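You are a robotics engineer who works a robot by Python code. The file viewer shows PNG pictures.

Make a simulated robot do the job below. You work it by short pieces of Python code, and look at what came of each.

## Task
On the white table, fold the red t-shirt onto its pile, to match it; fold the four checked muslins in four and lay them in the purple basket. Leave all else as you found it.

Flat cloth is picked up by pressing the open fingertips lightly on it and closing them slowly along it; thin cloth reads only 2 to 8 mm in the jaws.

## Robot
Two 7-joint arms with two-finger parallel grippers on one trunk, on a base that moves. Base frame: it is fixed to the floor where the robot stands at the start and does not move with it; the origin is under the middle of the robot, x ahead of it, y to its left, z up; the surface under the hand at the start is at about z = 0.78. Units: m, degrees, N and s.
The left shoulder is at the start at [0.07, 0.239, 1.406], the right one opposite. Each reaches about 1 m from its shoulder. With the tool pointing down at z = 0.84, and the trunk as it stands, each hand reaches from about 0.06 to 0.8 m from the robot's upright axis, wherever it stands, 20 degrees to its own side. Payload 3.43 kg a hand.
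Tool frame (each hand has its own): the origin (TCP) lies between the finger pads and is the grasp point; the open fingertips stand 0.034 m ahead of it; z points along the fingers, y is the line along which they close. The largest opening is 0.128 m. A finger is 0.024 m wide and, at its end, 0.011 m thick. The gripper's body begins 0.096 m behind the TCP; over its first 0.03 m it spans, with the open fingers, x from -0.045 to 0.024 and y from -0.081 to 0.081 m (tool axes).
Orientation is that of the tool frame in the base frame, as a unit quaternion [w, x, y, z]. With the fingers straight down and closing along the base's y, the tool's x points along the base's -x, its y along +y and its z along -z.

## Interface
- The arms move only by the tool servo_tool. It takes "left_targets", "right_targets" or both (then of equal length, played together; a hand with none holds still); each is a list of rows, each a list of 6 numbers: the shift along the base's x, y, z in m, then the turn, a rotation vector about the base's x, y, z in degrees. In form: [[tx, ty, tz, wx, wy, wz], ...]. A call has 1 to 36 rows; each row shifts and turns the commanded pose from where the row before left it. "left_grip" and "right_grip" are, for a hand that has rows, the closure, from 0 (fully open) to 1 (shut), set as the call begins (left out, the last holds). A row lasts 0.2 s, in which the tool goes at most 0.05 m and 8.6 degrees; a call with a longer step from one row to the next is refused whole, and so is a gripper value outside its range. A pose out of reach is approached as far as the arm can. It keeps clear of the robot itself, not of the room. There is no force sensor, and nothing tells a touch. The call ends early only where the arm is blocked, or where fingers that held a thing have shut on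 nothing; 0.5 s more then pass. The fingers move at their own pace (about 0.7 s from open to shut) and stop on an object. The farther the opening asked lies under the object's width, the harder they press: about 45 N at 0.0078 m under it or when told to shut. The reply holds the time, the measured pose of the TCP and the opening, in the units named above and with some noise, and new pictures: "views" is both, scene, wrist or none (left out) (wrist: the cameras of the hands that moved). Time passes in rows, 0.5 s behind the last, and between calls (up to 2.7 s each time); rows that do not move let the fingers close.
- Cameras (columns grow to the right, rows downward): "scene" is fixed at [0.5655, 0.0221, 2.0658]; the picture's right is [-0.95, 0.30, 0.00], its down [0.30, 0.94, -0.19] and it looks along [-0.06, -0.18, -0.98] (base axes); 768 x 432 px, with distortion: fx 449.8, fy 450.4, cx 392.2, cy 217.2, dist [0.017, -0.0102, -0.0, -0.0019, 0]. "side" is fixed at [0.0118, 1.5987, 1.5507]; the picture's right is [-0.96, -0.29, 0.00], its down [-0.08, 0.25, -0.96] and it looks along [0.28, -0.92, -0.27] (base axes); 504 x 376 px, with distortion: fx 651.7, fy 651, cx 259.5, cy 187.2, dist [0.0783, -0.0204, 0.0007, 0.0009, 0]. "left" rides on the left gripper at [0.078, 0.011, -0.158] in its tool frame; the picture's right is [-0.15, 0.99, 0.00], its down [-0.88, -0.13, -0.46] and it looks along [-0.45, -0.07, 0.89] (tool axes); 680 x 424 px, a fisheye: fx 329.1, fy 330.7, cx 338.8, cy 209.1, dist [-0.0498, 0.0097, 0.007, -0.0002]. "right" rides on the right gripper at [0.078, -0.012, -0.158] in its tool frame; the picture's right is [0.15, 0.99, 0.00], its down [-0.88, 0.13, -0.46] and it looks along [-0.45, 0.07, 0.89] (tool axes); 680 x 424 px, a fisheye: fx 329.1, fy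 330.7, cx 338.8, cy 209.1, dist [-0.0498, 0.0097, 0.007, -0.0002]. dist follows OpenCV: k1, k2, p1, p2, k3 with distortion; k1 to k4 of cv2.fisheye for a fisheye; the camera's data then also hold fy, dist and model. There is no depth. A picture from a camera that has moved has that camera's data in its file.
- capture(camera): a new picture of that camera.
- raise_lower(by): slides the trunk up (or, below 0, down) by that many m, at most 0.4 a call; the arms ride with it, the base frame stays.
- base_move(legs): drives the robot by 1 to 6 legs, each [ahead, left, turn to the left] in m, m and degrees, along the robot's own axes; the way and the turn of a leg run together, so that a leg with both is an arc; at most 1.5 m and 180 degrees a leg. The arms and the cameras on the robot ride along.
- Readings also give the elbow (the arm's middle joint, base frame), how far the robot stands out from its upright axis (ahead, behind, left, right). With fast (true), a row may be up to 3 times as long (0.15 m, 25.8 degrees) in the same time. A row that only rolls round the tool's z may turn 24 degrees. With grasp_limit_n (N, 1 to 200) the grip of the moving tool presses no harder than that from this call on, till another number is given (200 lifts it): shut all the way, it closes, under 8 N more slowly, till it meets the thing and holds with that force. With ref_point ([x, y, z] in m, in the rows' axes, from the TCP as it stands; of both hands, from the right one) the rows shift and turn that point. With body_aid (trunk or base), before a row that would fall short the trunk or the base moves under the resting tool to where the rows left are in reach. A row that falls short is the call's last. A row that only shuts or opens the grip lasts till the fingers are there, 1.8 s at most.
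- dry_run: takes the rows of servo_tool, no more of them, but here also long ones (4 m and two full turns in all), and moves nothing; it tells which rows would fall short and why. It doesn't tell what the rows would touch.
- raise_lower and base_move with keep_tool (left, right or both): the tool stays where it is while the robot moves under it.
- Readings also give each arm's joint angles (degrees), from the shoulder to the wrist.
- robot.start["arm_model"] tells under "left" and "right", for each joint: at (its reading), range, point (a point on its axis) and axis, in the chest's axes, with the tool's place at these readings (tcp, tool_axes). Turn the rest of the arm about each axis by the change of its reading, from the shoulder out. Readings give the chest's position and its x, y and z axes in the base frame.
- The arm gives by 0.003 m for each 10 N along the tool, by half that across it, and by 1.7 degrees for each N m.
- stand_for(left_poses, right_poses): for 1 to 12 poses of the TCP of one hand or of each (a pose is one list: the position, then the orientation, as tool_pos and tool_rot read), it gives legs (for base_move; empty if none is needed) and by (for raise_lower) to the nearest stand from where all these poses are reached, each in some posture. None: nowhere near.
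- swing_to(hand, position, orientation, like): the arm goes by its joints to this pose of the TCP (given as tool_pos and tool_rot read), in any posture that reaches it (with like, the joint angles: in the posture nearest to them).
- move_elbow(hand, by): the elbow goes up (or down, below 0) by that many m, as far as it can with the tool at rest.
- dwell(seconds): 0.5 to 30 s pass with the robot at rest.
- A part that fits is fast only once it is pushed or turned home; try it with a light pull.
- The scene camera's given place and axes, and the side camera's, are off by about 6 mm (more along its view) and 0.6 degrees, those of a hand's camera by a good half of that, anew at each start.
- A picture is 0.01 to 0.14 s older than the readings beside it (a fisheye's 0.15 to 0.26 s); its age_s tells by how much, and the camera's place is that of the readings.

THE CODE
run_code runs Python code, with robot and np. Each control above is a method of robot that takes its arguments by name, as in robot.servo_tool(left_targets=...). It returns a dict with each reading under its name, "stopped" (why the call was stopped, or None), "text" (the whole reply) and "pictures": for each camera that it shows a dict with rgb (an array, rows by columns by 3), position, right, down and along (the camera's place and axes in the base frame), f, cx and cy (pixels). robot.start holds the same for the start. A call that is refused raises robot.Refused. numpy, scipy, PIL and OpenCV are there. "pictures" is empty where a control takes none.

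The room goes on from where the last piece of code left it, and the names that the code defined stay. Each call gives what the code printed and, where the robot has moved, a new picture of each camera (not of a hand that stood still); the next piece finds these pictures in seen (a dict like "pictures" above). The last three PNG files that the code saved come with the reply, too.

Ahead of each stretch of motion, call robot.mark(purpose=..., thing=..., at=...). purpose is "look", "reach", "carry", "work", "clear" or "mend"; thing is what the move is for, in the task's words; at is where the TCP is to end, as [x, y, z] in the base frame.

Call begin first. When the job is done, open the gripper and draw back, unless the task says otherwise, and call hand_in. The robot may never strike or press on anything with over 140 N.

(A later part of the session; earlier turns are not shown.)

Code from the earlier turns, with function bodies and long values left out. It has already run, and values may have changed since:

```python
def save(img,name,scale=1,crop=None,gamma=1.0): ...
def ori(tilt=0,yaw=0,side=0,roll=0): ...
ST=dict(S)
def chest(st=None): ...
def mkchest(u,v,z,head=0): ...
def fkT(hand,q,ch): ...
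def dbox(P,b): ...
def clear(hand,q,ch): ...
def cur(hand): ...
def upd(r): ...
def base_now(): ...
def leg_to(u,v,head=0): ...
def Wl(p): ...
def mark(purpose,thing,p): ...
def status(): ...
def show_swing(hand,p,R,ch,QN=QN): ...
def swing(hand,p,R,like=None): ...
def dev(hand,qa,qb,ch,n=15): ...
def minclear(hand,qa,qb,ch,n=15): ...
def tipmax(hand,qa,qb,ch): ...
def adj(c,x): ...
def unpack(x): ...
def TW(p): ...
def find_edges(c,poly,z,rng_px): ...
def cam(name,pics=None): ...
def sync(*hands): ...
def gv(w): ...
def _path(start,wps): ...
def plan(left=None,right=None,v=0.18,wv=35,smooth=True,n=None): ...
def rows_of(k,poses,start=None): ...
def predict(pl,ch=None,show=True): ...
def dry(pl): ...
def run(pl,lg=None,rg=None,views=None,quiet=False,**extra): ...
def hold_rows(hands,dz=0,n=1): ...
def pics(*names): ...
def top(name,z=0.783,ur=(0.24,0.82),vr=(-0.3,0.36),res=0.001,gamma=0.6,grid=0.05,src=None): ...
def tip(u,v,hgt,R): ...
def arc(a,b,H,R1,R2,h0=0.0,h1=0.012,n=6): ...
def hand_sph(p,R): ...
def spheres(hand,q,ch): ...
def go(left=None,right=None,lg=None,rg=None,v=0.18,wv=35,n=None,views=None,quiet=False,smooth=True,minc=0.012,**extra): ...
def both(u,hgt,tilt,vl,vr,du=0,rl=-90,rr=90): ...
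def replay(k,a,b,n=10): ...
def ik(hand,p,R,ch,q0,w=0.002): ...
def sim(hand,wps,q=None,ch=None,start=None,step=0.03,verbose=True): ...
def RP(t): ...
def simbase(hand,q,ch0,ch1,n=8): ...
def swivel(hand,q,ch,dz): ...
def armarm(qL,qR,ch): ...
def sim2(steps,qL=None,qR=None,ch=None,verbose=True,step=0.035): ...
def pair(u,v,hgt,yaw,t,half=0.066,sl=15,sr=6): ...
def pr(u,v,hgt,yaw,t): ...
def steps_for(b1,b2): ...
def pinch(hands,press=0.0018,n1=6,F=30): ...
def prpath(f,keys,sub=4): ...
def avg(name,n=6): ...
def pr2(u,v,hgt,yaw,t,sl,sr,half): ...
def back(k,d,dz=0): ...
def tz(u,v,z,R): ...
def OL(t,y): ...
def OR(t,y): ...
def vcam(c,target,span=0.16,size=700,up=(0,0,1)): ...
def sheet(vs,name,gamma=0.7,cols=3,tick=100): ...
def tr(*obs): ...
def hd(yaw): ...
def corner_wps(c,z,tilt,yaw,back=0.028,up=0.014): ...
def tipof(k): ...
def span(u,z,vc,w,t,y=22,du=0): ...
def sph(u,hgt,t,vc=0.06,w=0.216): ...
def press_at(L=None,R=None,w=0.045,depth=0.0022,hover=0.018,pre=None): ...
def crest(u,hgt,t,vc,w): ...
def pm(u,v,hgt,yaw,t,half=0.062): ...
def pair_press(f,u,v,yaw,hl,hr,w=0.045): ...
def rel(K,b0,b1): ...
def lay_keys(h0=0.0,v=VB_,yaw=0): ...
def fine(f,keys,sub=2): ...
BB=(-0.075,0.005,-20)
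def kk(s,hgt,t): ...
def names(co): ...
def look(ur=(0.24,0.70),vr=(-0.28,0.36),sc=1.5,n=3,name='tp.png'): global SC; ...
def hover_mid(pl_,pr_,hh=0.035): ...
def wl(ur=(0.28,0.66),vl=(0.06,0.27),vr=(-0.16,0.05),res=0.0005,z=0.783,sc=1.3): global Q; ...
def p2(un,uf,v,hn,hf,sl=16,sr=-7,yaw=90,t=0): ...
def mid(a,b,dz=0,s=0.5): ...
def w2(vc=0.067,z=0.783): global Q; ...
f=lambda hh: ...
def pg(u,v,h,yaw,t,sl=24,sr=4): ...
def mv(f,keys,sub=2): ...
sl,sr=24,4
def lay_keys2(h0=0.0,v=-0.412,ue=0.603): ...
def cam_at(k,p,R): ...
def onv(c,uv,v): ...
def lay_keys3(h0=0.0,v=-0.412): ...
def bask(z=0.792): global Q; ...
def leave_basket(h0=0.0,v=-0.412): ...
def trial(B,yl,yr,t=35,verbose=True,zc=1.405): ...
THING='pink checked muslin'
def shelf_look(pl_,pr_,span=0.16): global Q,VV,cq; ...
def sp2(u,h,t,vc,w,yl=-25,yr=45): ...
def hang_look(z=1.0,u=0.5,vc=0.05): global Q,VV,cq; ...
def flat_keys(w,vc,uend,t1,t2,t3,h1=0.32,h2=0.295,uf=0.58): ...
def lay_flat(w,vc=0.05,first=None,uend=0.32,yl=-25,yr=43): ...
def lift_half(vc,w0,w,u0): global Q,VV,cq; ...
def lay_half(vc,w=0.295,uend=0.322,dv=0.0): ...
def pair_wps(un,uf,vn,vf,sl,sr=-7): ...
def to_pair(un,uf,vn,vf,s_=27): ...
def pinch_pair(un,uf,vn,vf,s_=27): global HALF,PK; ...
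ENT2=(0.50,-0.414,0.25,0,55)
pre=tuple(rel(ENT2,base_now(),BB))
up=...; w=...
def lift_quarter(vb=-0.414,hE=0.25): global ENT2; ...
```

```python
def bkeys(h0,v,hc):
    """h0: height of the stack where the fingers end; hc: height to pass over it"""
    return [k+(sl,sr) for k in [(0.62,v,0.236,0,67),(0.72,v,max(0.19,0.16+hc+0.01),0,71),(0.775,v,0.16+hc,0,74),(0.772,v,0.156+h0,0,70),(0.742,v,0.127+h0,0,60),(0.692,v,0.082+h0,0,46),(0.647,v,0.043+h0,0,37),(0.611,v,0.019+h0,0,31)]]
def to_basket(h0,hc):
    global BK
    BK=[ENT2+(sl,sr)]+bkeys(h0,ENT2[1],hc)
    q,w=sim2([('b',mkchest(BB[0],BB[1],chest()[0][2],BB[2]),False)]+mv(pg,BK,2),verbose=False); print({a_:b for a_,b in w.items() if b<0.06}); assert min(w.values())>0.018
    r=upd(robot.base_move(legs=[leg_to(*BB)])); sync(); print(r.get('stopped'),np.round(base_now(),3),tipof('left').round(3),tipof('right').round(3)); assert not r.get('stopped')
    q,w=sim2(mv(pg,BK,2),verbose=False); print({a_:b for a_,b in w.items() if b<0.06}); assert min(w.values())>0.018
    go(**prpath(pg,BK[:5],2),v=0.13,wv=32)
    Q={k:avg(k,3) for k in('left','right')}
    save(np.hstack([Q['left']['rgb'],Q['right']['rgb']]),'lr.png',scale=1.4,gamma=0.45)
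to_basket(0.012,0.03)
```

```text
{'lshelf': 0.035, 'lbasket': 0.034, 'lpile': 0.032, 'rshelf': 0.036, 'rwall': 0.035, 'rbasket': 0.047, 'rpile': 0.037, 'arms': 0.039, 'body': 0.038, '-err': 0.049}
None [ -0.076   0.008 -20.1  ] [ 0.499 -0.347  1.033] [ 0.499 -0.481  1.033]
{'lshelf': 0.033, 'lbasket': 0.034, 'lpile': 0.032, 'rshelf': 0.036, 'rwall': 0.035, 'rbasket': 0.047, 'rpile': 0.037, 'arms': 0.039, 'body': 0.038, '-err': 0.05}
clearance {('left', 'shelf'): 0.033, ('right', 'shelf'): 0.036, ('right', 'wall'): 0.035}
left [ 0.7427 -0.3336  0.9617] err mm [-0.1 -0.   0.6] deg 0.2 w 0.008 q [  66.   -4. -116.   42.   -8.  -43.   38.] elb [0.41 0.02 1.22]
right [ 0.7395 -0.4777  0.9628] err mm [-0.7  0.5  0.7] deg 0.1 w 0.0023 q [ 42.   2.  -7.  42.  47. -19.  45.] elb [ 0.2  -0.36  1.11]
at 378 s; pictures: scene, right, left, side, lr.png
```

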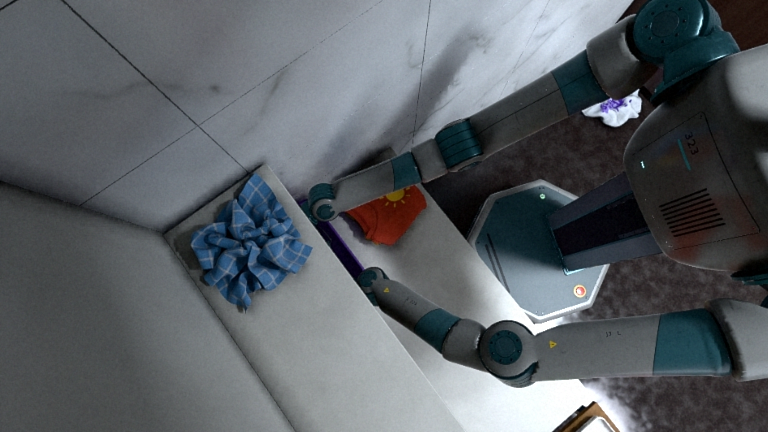

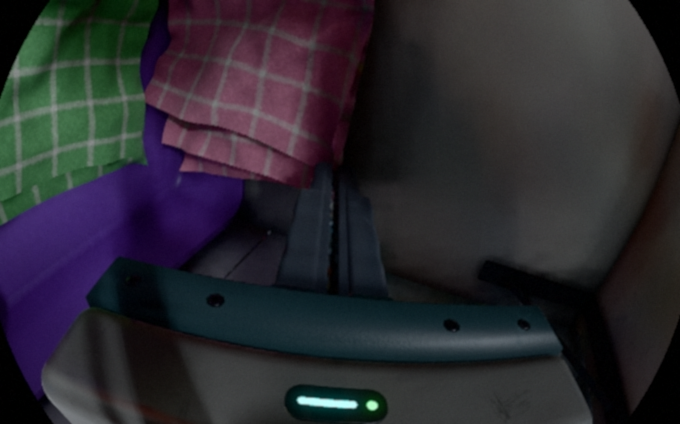

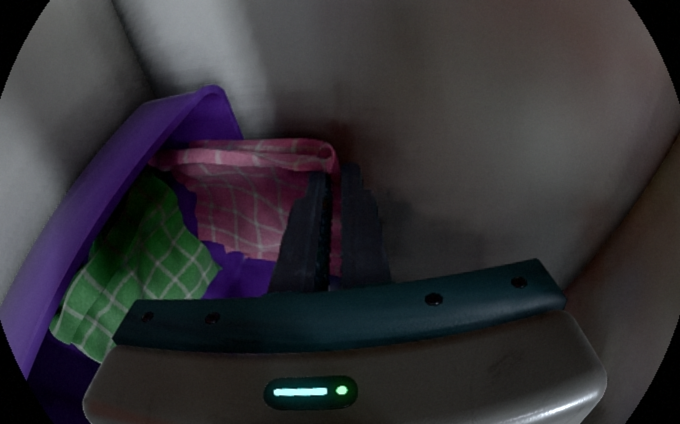

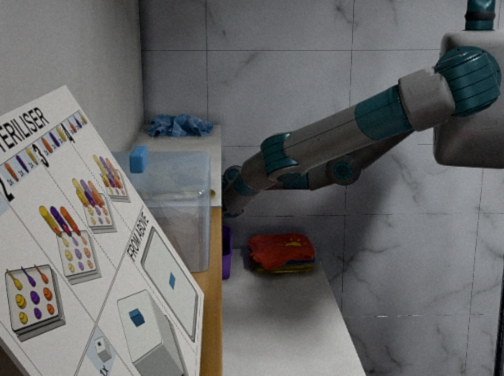

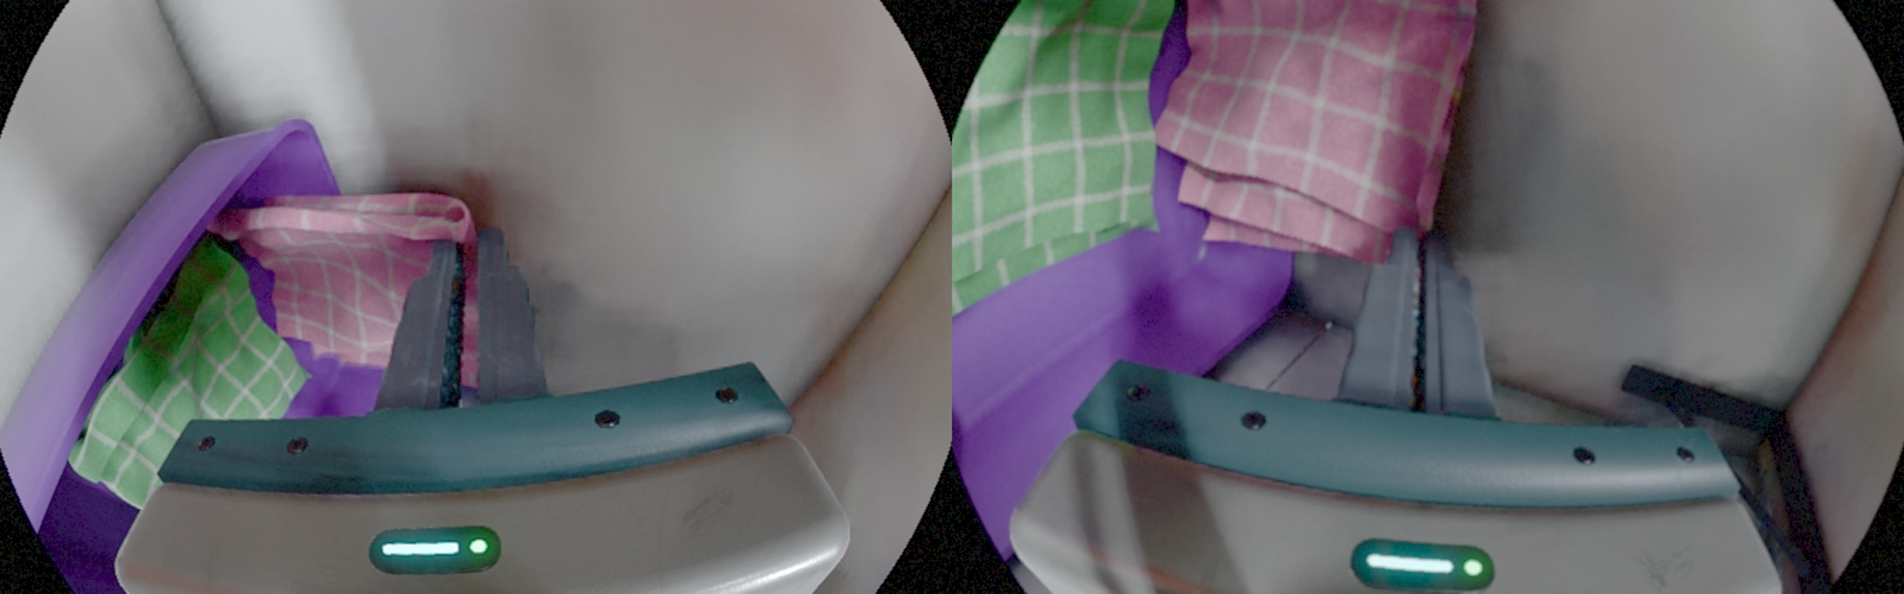

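```python
r=go(**prpath(pg,BK[4:],2),v=0.10,wv=28)
bask(0.805)
```

```text
clearance {('left', 'shelf'): 0.034, ('left', 'basket'): 0.034, ('left', 'pile'): 0.032, ('right', 'wall'): 0.035, ('right', 'pile'): 0.037}
left [ 0.5951 -0.3338  0.8411] err mm [ 0.1 -0.2  1. ] deg 0.2 w 0.0078 q [  65.   -1. -114.   54.   35.  -36.   20.] elb [0.42 0.04 1.21]
right [ 0.5934 -0.4776  0.8435] err mm [-0.1  0.6  0.9] deg 0.3 w 0.0023 q [ 34.   2.  -2.  59.  10. -62.  70.] elb [ 0.15 -0.35  1.07]
at 382 s; pictures: scene, right, left, side, lr.png, w.png
```

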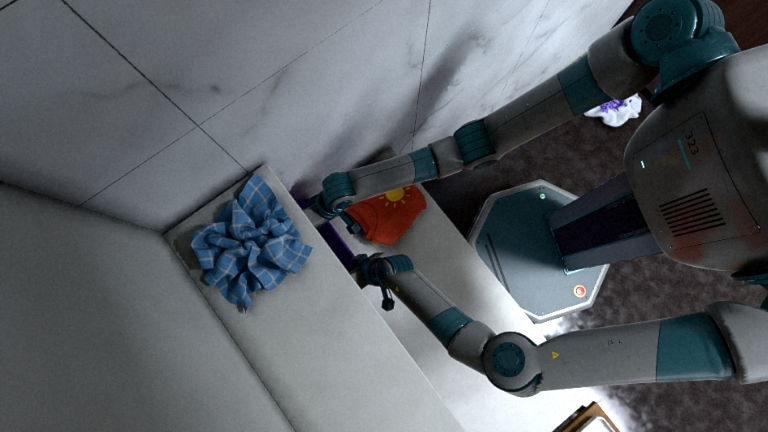

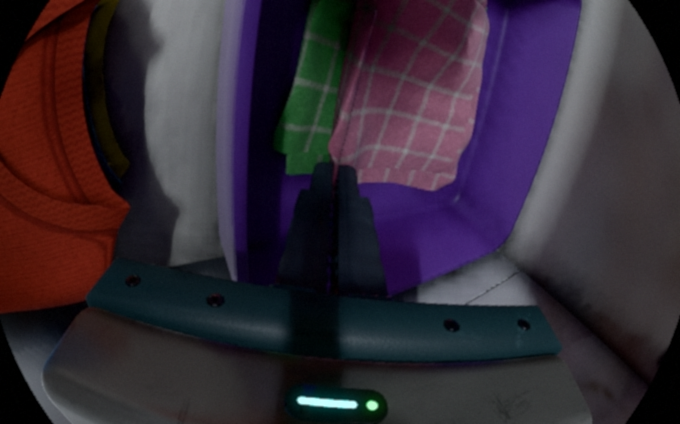

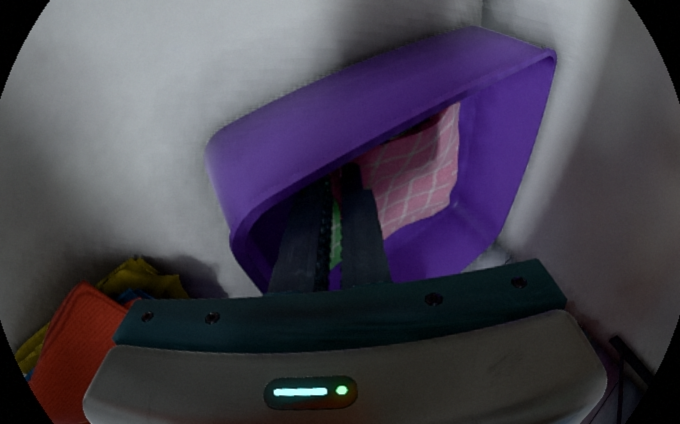

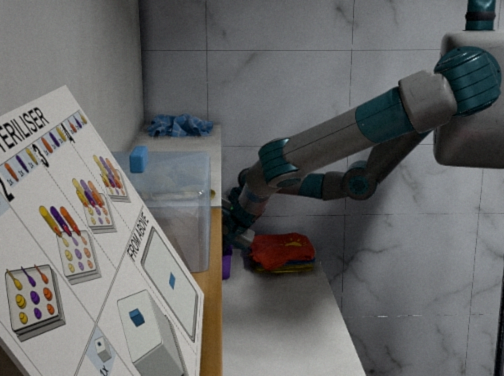

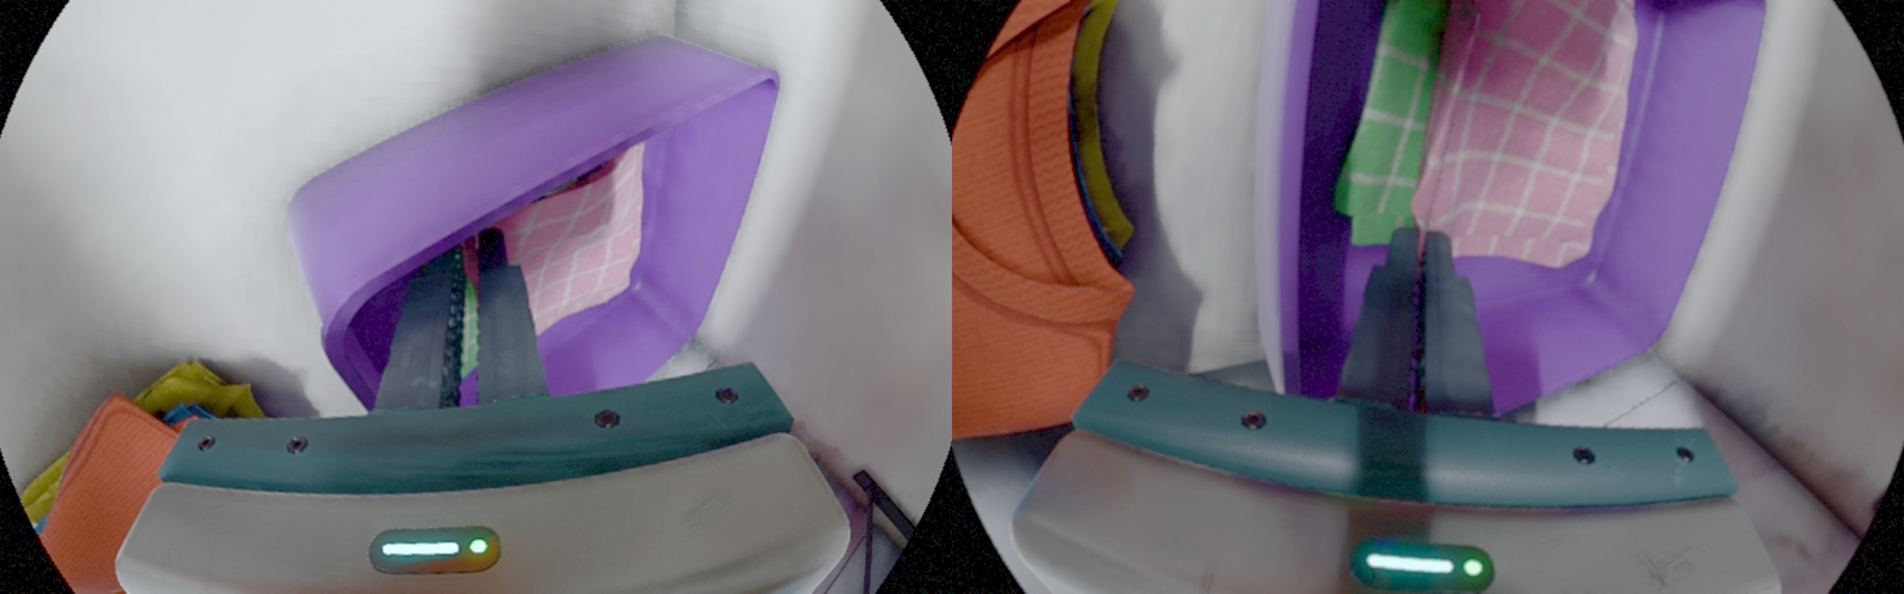

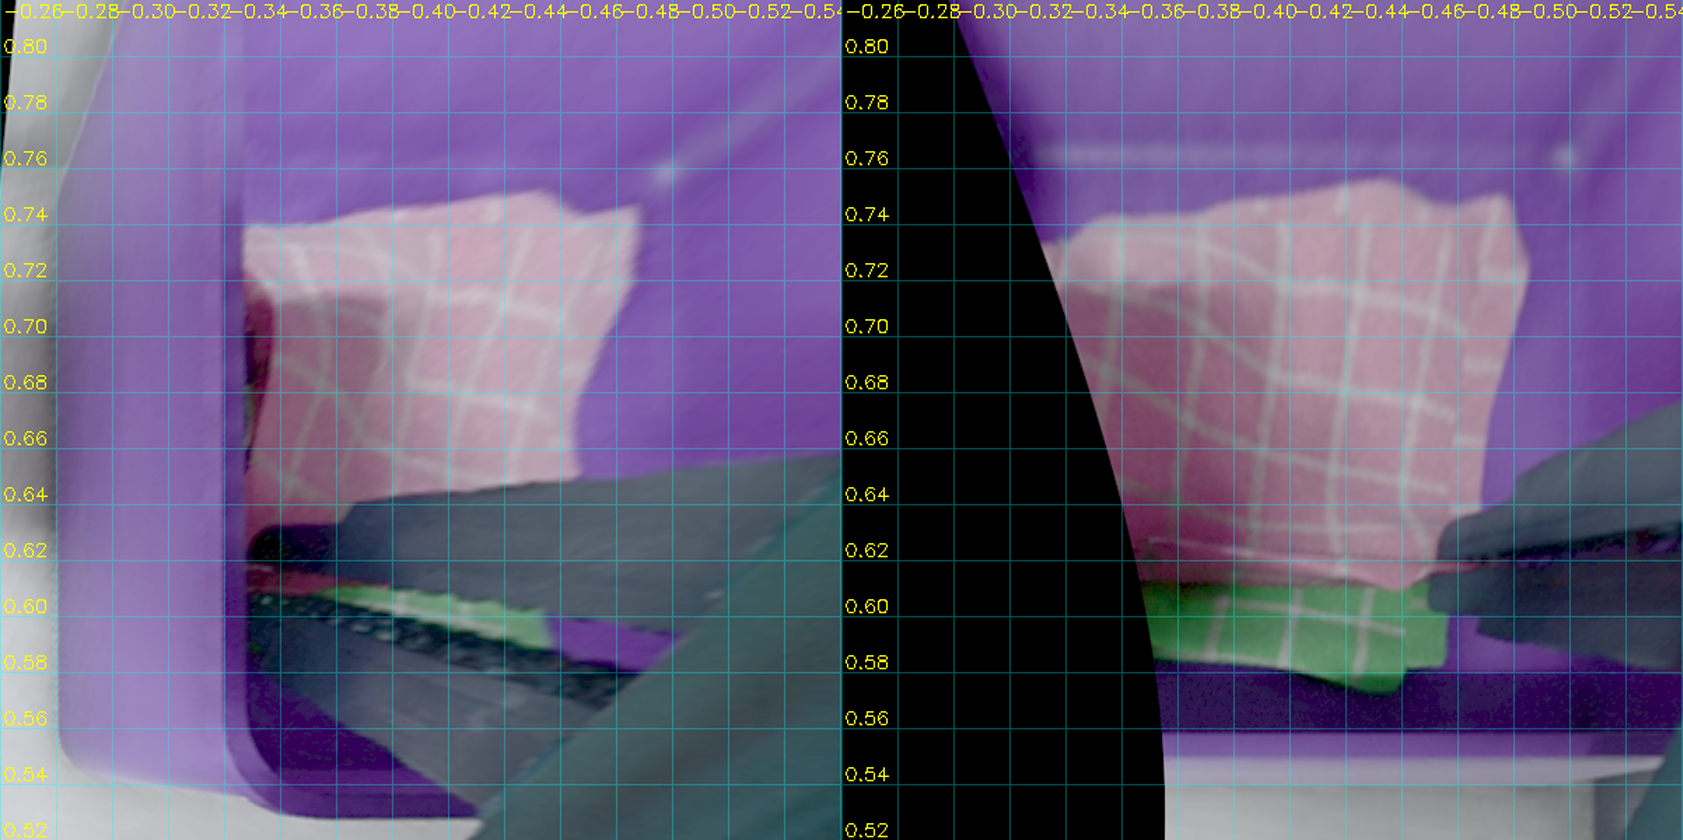

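```python
def leave_basket(h0,v,t0=28):
    a=pg(0.611,v,0.019+h0,0,t0,sl,sr)
    mark('clear',THING,pg(0.56,v,0.19,0,50)[0][0])
    run({'left':[a[0],a[0]],'right':[a[1],a[1]]},lg=max(0.015,ST['left_width']+0.011),rg=max(0.015,ST['right_width']+0.011),quiet=True)
    ks=[(0.611,v,0.019+h0,0,t0,sl,sr),(0.60,v,0.055+h0,0,t0,sl,sr),(0.592,v,0.115+0.5*h0,0,37,sl,sr),(0.56,v,0.19,0,50,sl,sr)]
    q,w=sim2(mv(pg,ks,2),verbose=False); print({a_:b for a_,b in w.items() if b<0.05}); assert min(w.values())>0.015
    return go(**prpath(pg,ks,2),v=0.13)
r=leave_basket(0.012,-0.414)
bask(0.80)
```

```text
{'lshelf': 0.04, 'lpile': 0.047, 'rwall': 0.035, 'arms': 0.039, 'body': 0.042}
clearance {('right', 'wall'): 0.035}
left [ 0.5355 -0.3333  0.9934] err mm [-0.7  0.3  0.9] deg 0.2 w 0.0188 q [  76.    2. -115.   88.   16.  -70.   36.] elb [0.45 0.05 1.29]
right [ 0.5335 -0.4778  0.9957] err mm [-0.5  0.4  1.4] deg 0.2 w 0.0154 q [ 20.   5.   2.  98.  18. -70.  71.] elb [ 0.06 -0.34  1.02]
at 386 s; pictures: scene, right, left, side, lr.png, w.png
```

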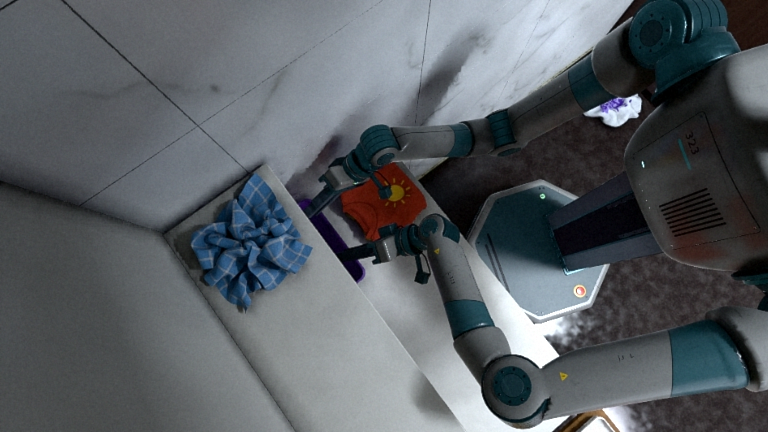

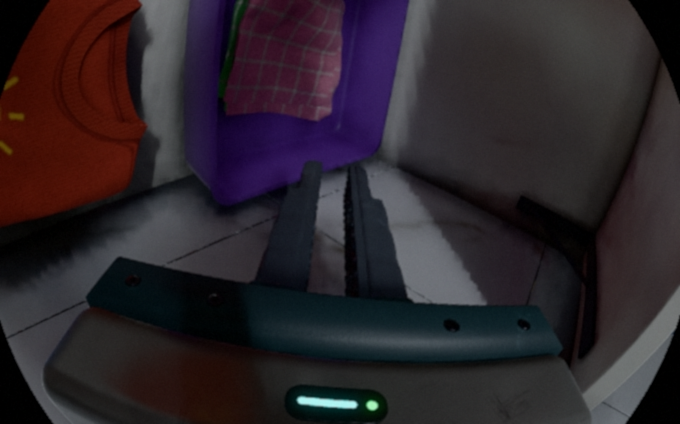

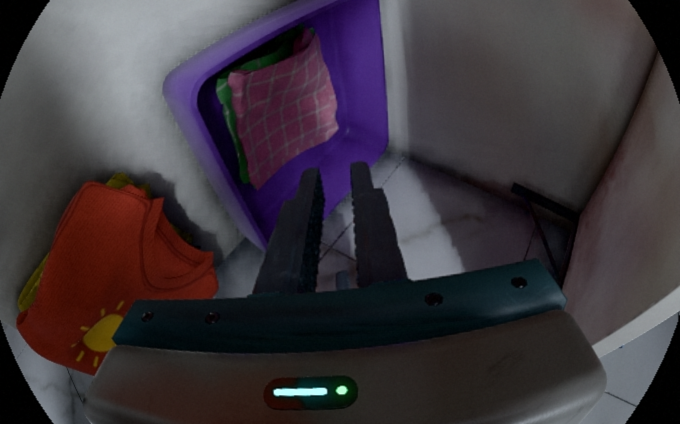

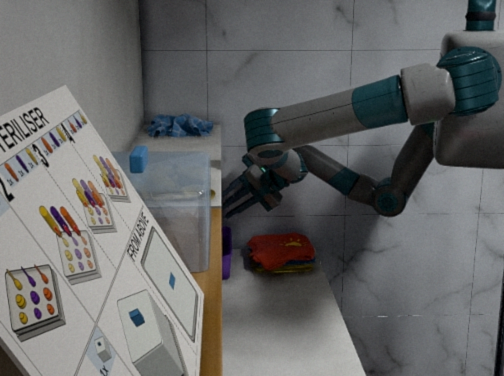

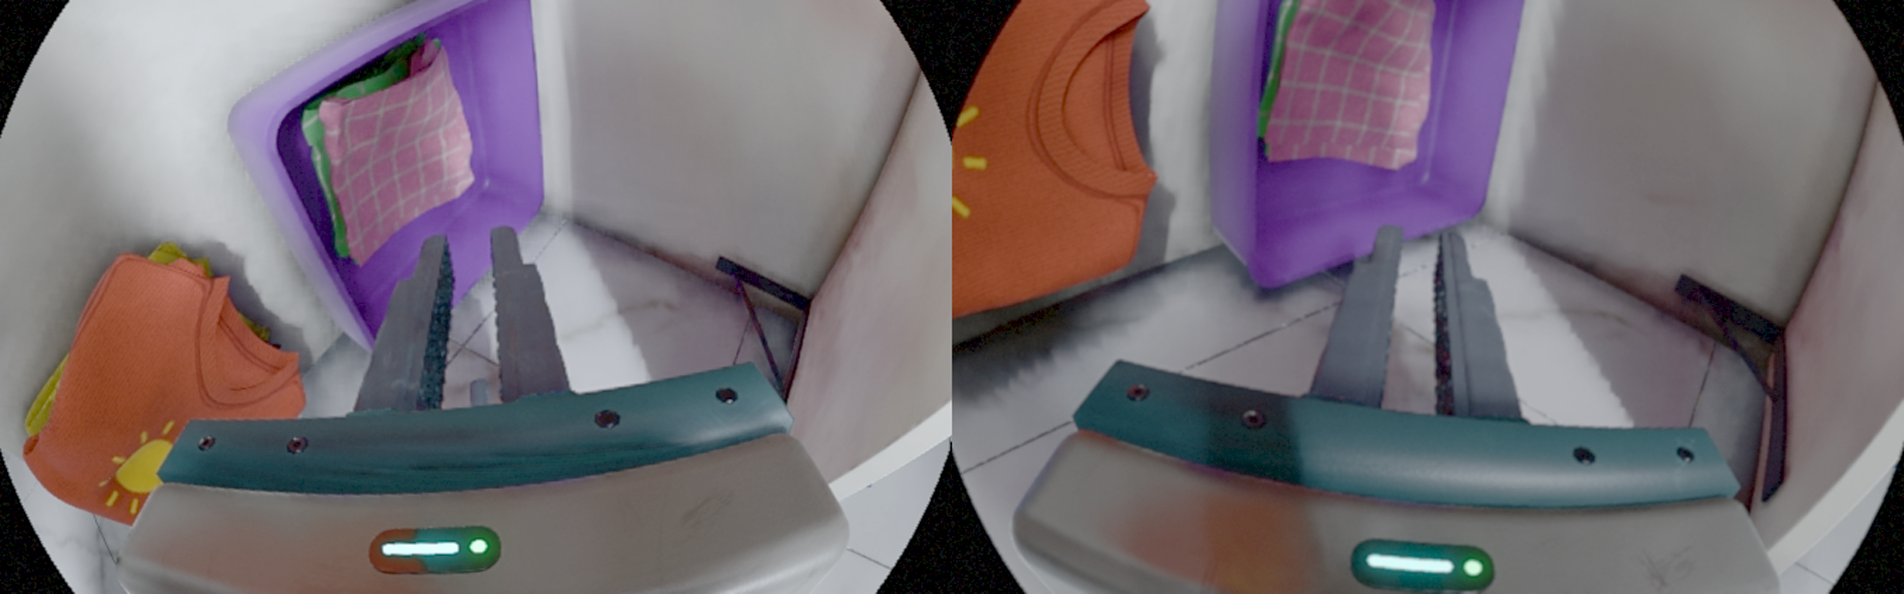

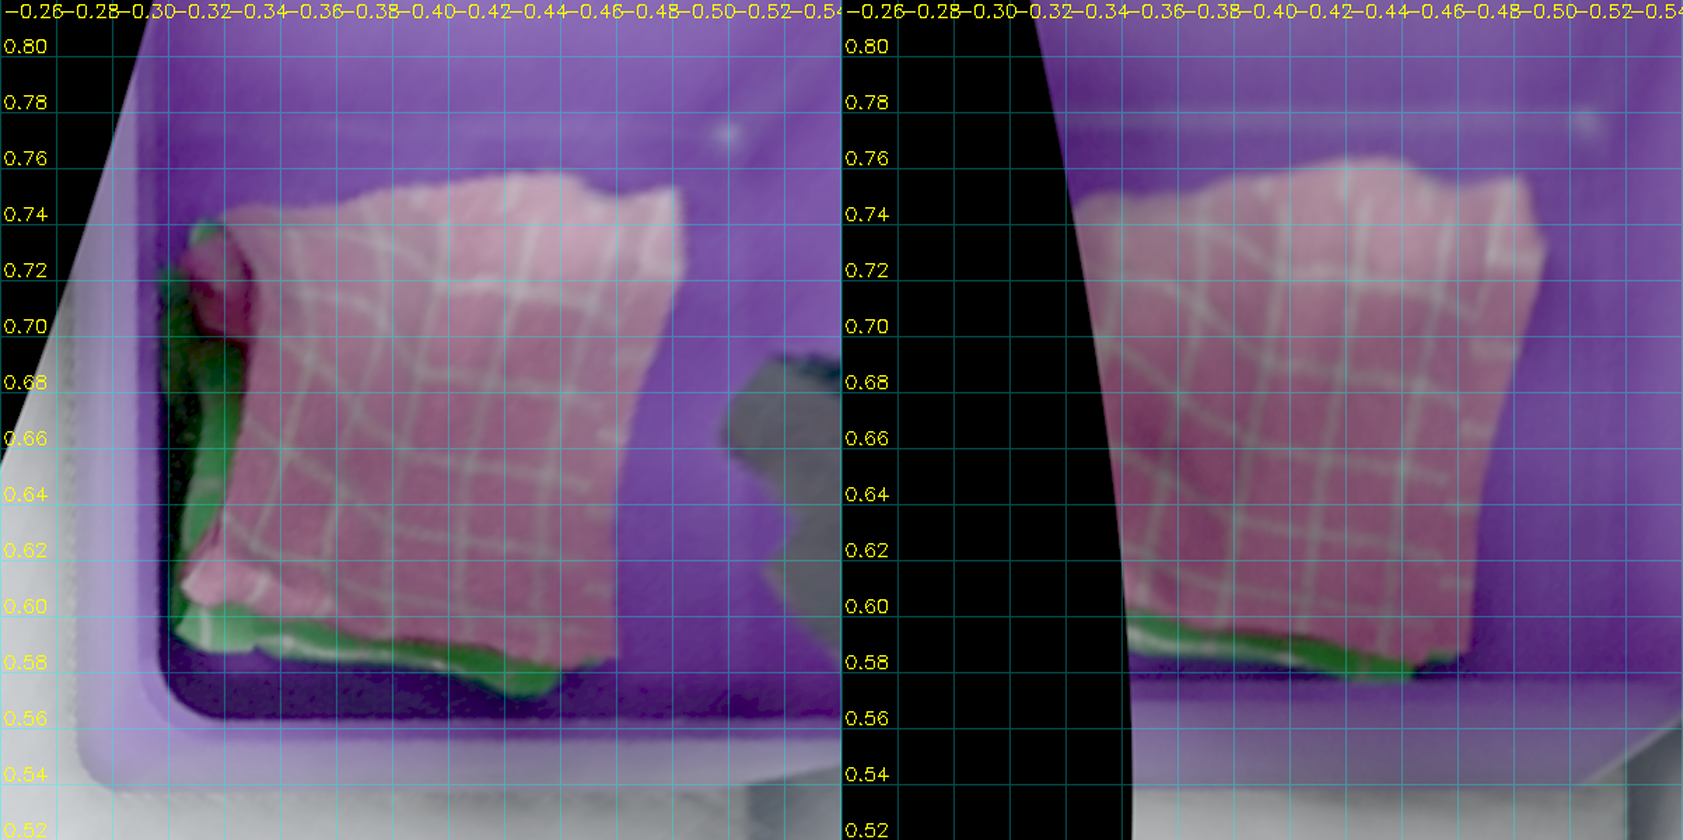

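```python
THING='blue checked muslin'
cL=np.array([0.607,-0.36])
WL=[tz(0.485,-0.33,1.07,ori(52,-28,0,-65)),tz(0.485,-0.31,1.21,ori(43,-32,0,-22)),tz(0.57,-0.335,1.268,ori(33,-33))]
WR=[tz(0.50,-0.47,0.99,ori(52,-5,0,-88)),tz(0.47,-0.455,1.0,ori(54,-5,0,-80)),tz(0.47,-0.45,1.0,ori(54,-5,0,-75))]
st=[('m',a,b) for a,b in zip(WL,WR)]+[('m',tz(*cL,1.205,ori(35,-33)),None),('m',tz(0.625,-0.33,1.23,ori(35,-35)),None),('b',mkchest(-0.2,0.12,1.405,0),False)]
q,w=sim2(st+[('m',None,tz(0.48,-0.25,1.2,ori(44,8,0,-30))),('m',None,tz(0.57,-0.33,1.265,ori(32,15))),('m',None,tz(0.605,-0.32,1.205,ori(35,20)))]); print({a_:b for a_,b in w.items() if b<0.06})
```

```text
m L [ 0.46 -0.32  1.09] [  81    2 -107  106   25  -88   42] [0.47 0.05 1.33] R [ 0.47 -0.47  1.01] [ 13   6   5 110  20 -73  72] [ 0.01 -0.33  1.  ] {'arms': 0.024, '_p': (0, 10)}
m L [ 0.47 -0.3   1.23] [ 83   8 -82 111  42 -97  62] [0.48 0.08 1.36] R [ 0.44 -0.45  1.02] [  9   8   3 116  21 -72  68] [-0.02 -0.34  0.99] {}
m L [ 0.55 -0.32  1.3 ] [ 86   5 -70  88  54 -95  62] [0.48 0.06 1.38] R [ 0.44 -0.45  1.02] [  8  10   1 117  21 -72  65] [-0.03 -0.34  0.99] {}
m L [ 0.59 -0.35  1.23] [ 81   3 -73  80  48 -86  59] [0.47 0.05 1.35] R [ 0.44 -0.45  1.02] [  8  10   1 117  21 -72  65] [-0.03 -0.34  0.99] {}
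m L [ 0.61 -0.32  1.26] [ 83   8 -72  83  51 -86  55] [0.48 0.08 1.36] R [ 0.44 -0.45  1.02] [  8  10   1 117  21 -72  65] [-0.03 -0.34  0.99] {}
b L [0.55 0.05 1.26] [ 83   8 -72  83  51 -86  55] [0.29 0.39 1.36] R [ 0.44 -0.13  1.02] [  8  10   1 117  21 -72  65] [-0.04 -0.19  0.99] {}
m L [0.55 0.05 1.26] [ 83   8 -72  83  51 -86  55] [0.29 0.39 1.36] R [ 0.46 -0.25  1.22] [  35   36   -4  118   41 -101   44] [ 0.09 -0.37  1.14] {}
m L [0.55 0.05 1.26] [ 83   8 -72  83  51 -86  55] [0.29 0.39 1.36] R [ 0.55 -0.33  1.29] [  62   40  -17   82   52 -102   -3] [ 0.17 -0.39  1.28] {}
m L [0.55 0.05 1.26] [ 83   8 -72  83  51 -86  55] [0.29 0.39 1.36] R [ 0.59 -0.33  1.23] [ 57  38 -17  76  52 -92 -12] [ 0.17 -0.38  1.25] {}
{'rwall': 0.04, 'arms': 0.024, 'body': 0.04, '-err': 0.05}
at 386 s; pictures: none, as the robot has not moved
```

```python
mark('reach',THING,tz(*cL,1.205,ori(35,-33))[0])
r=go(left=WL,right=WR,lg=0.036,rg=0.036,v=0.2,wv=42)
Q={k:avg(k,5) for k in('left','scene','side')}; cq={k:cam(k,Q) for k in Q}
a=(0.61,-0.365,1.21)
VV=[vcam(cq['left'],a,0.16,640),vcam(cq['scene'],a,0.16,640,up=(1,0,0)),vcam(cq['side'],a,0.16,640)]
sheet(VV,'v.png',cols=3,gamma=0.65)
```

```text
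clearance {('right', 'wall'): 0.036}
left [ 0.5538 -0.3255  1.2963] err mm [-0.7 -0.6 -0.2] deg 0.2 w 0.0357 q [ 86.   4. -70.  88.  54. -96.  62.] elb [0.48 0.06 1.38]
right [ 0.443  -0.447   1.0206] err mm [0.4 0.6 0.6] deg 0.4 w 0.0363 q [  8.  11.   1. 117.  21. -72.  66.] elb [-0.03 -0.35  0.99]
at 389 s; pictures: scene, right, left, side, v.png
```

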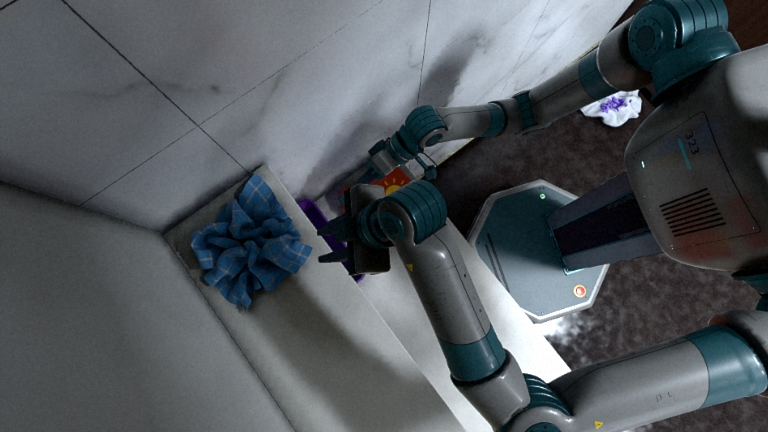

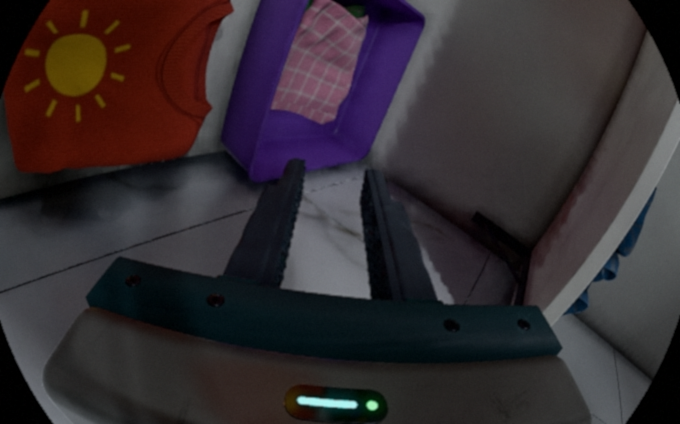

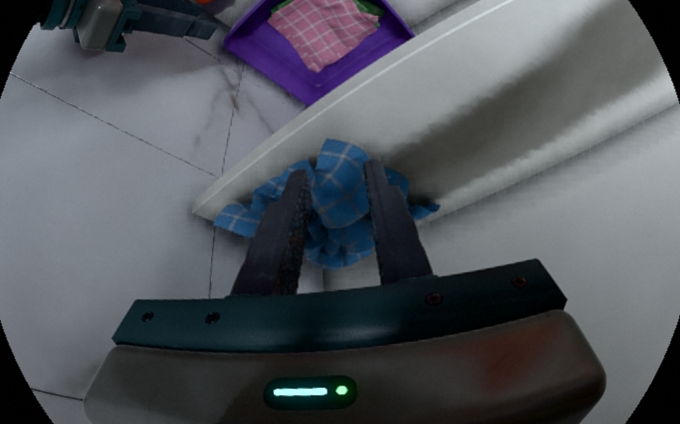

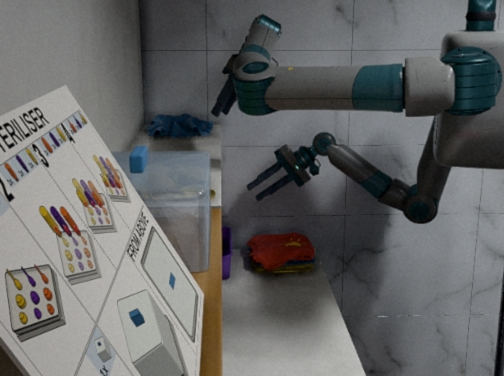

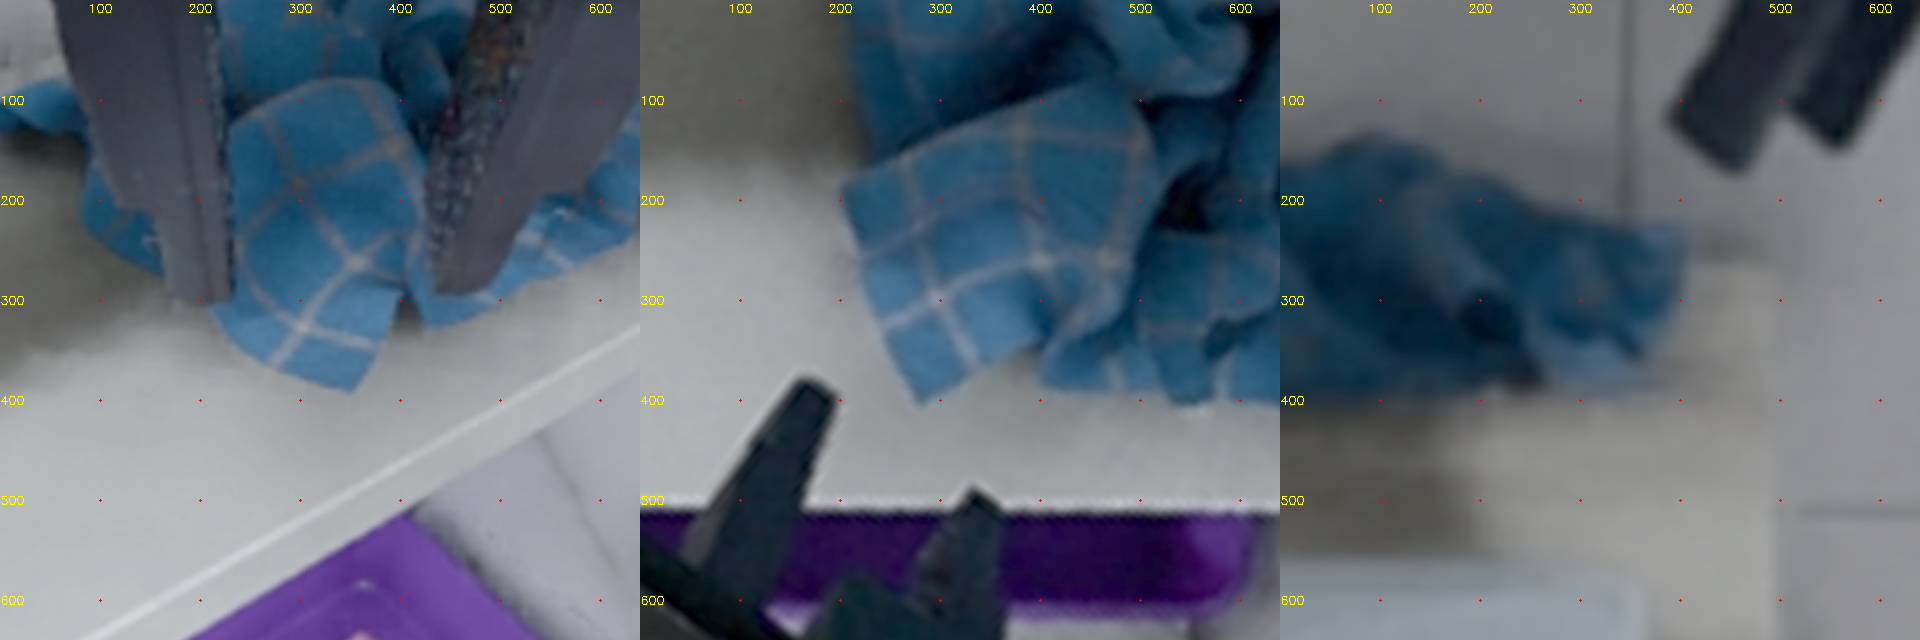

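```python
c0,e0=tr((VV[0],(352,392)),(VV[1],(280,405))); c1,e1=tr((VV[0],(305,328)),(VV[1],(295,300))); print(c0,e0,c1,e1)
assert np.linalg.norm(c0[:2]-[0.589,-0.356])<0.008
c=c0[:2]+0.031*hd(-19)[:2]; print(c)
WL=corner_wps(c,1.2052,35,-24,back=0.02,up=0.02)
q,w=sim2([('m',a,None) for a in WL],verbose=False); print({a_:b for a_,b in w.items() if b<0.06}); assert min(w.values())>0.018
r=go(left=WL,v=[0.1,0.06,0.04],lg=0.032)
r=pinch(['left'],F=200)
```

```text
[ 0.5883 -0.3566  1.206 ] [0.0011, 0.0011] [ 0.6143 -0.3612  1.206 ] [0.0019, 0.0019]
[ 0.6176 -0.3667]
{'rwall': 0.056, 'body': 0.059, '-err': 0.05}
left [ 0.5983 -0.3591  1.2357] err mm [-1.5 -0.3  2.6] deg 0.2 w 0.0317 q [ 82.  -1. -73.  76.  45. -90.  66.] elb [0.46 0.03 1.36]
mid [0.0019]
left [ 0.5988 -0.3598  1.2357] err mm [-1.  -1.   0.8] deg 0.5 w 0.0015 q [ 82.  -1. -73.  75.  45. -90.  66.] elb [0.46 0.03 1.36]
at 395 s; pictures: scene, left, side
```

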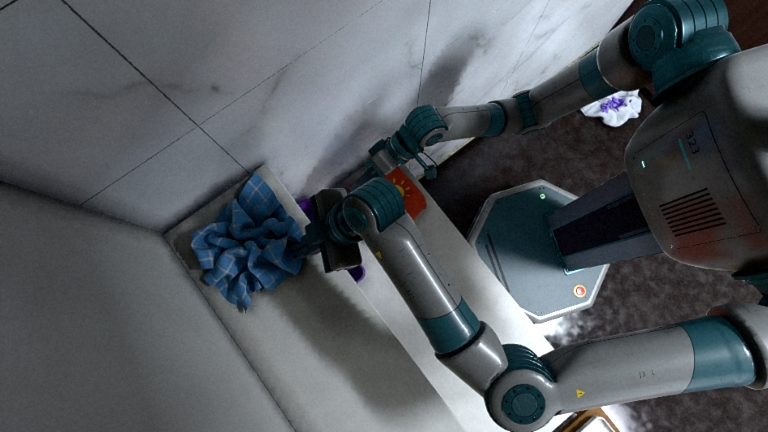

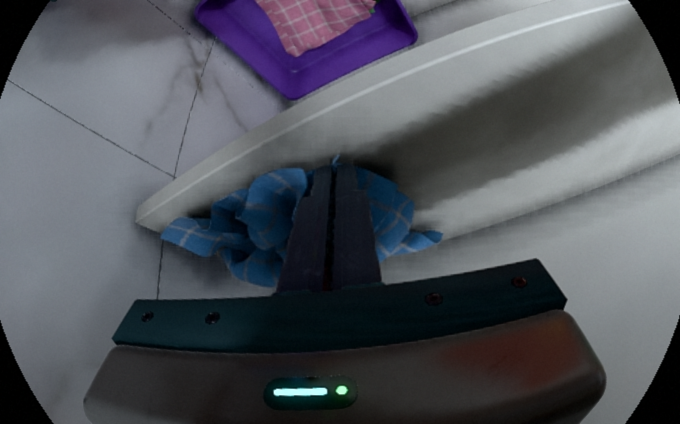

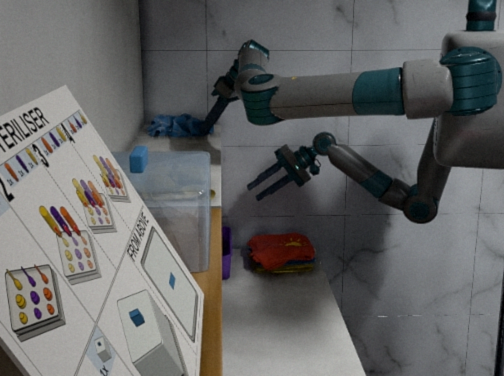

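```python
a=tz(0.638,-0.352,1.24,ori(38,-48))
q,w=sim2([('m',a,None),('b',mkchest(-0.2,0.12,chest()[0][2],0),False)]); print({a_:b for a_,b in w.items() if b<0.06}); assert min(w.values())>0.018
mark('carry',THING,(0.58,0.03,1.27))
r=go(left=[tz(0.622,-0.362,1.228,ori(36,-32)),a],v=0.1)
r=upd(robot.base_move(legs=[leg_to(-0.2,0.12,0)])); sync(); print(r.get('stopped'),np.round(base_now(),3),tipof('left').round(3))
SC={'scene':avg('scene',6)}
save(top('scene',z=1.21,src=SC,ur=(0.52,0.82),vr=(-0.57,0.06),res=0.0004,grid=0.05,gamma=0.7),'tp.png',scale=1.2)
```

```text
m L [ 0.62 -0.34  1.27] [ 82   9 -70  80  55 -78  39] [0.48 0.09 1.36] R [ 0.44 -0.45  1.02] [  8  11   1 118  21 -72  66] [-0.03 -0.35  0.99] {}
b L [0.57 0.04 1.27] [ 82   9 -70  80  55 -78  39] [0.29 0.39 1.36] R [ 0.44 -0.13  1.03] [  8  11   1 118  21 -72  66] [-0.04 -0.2   0.99] {}
{'rwall': 0.056, 'body': 0.059, '-err': 0.05}
left [ 0.6239 -0.3369  1.2664] err mm [-0.1 -0.5 -0.4] deg 0.3 w 0.0015 q [ 82.   9. -70.  81.  54. -78.  40.] elb [0.49 0.1  1.36]
None [-0.2    0.122  0.   ] [0.593 0.027 1.24 ]
at 400 s; pictures: scene, right, left, side, tp.png
```

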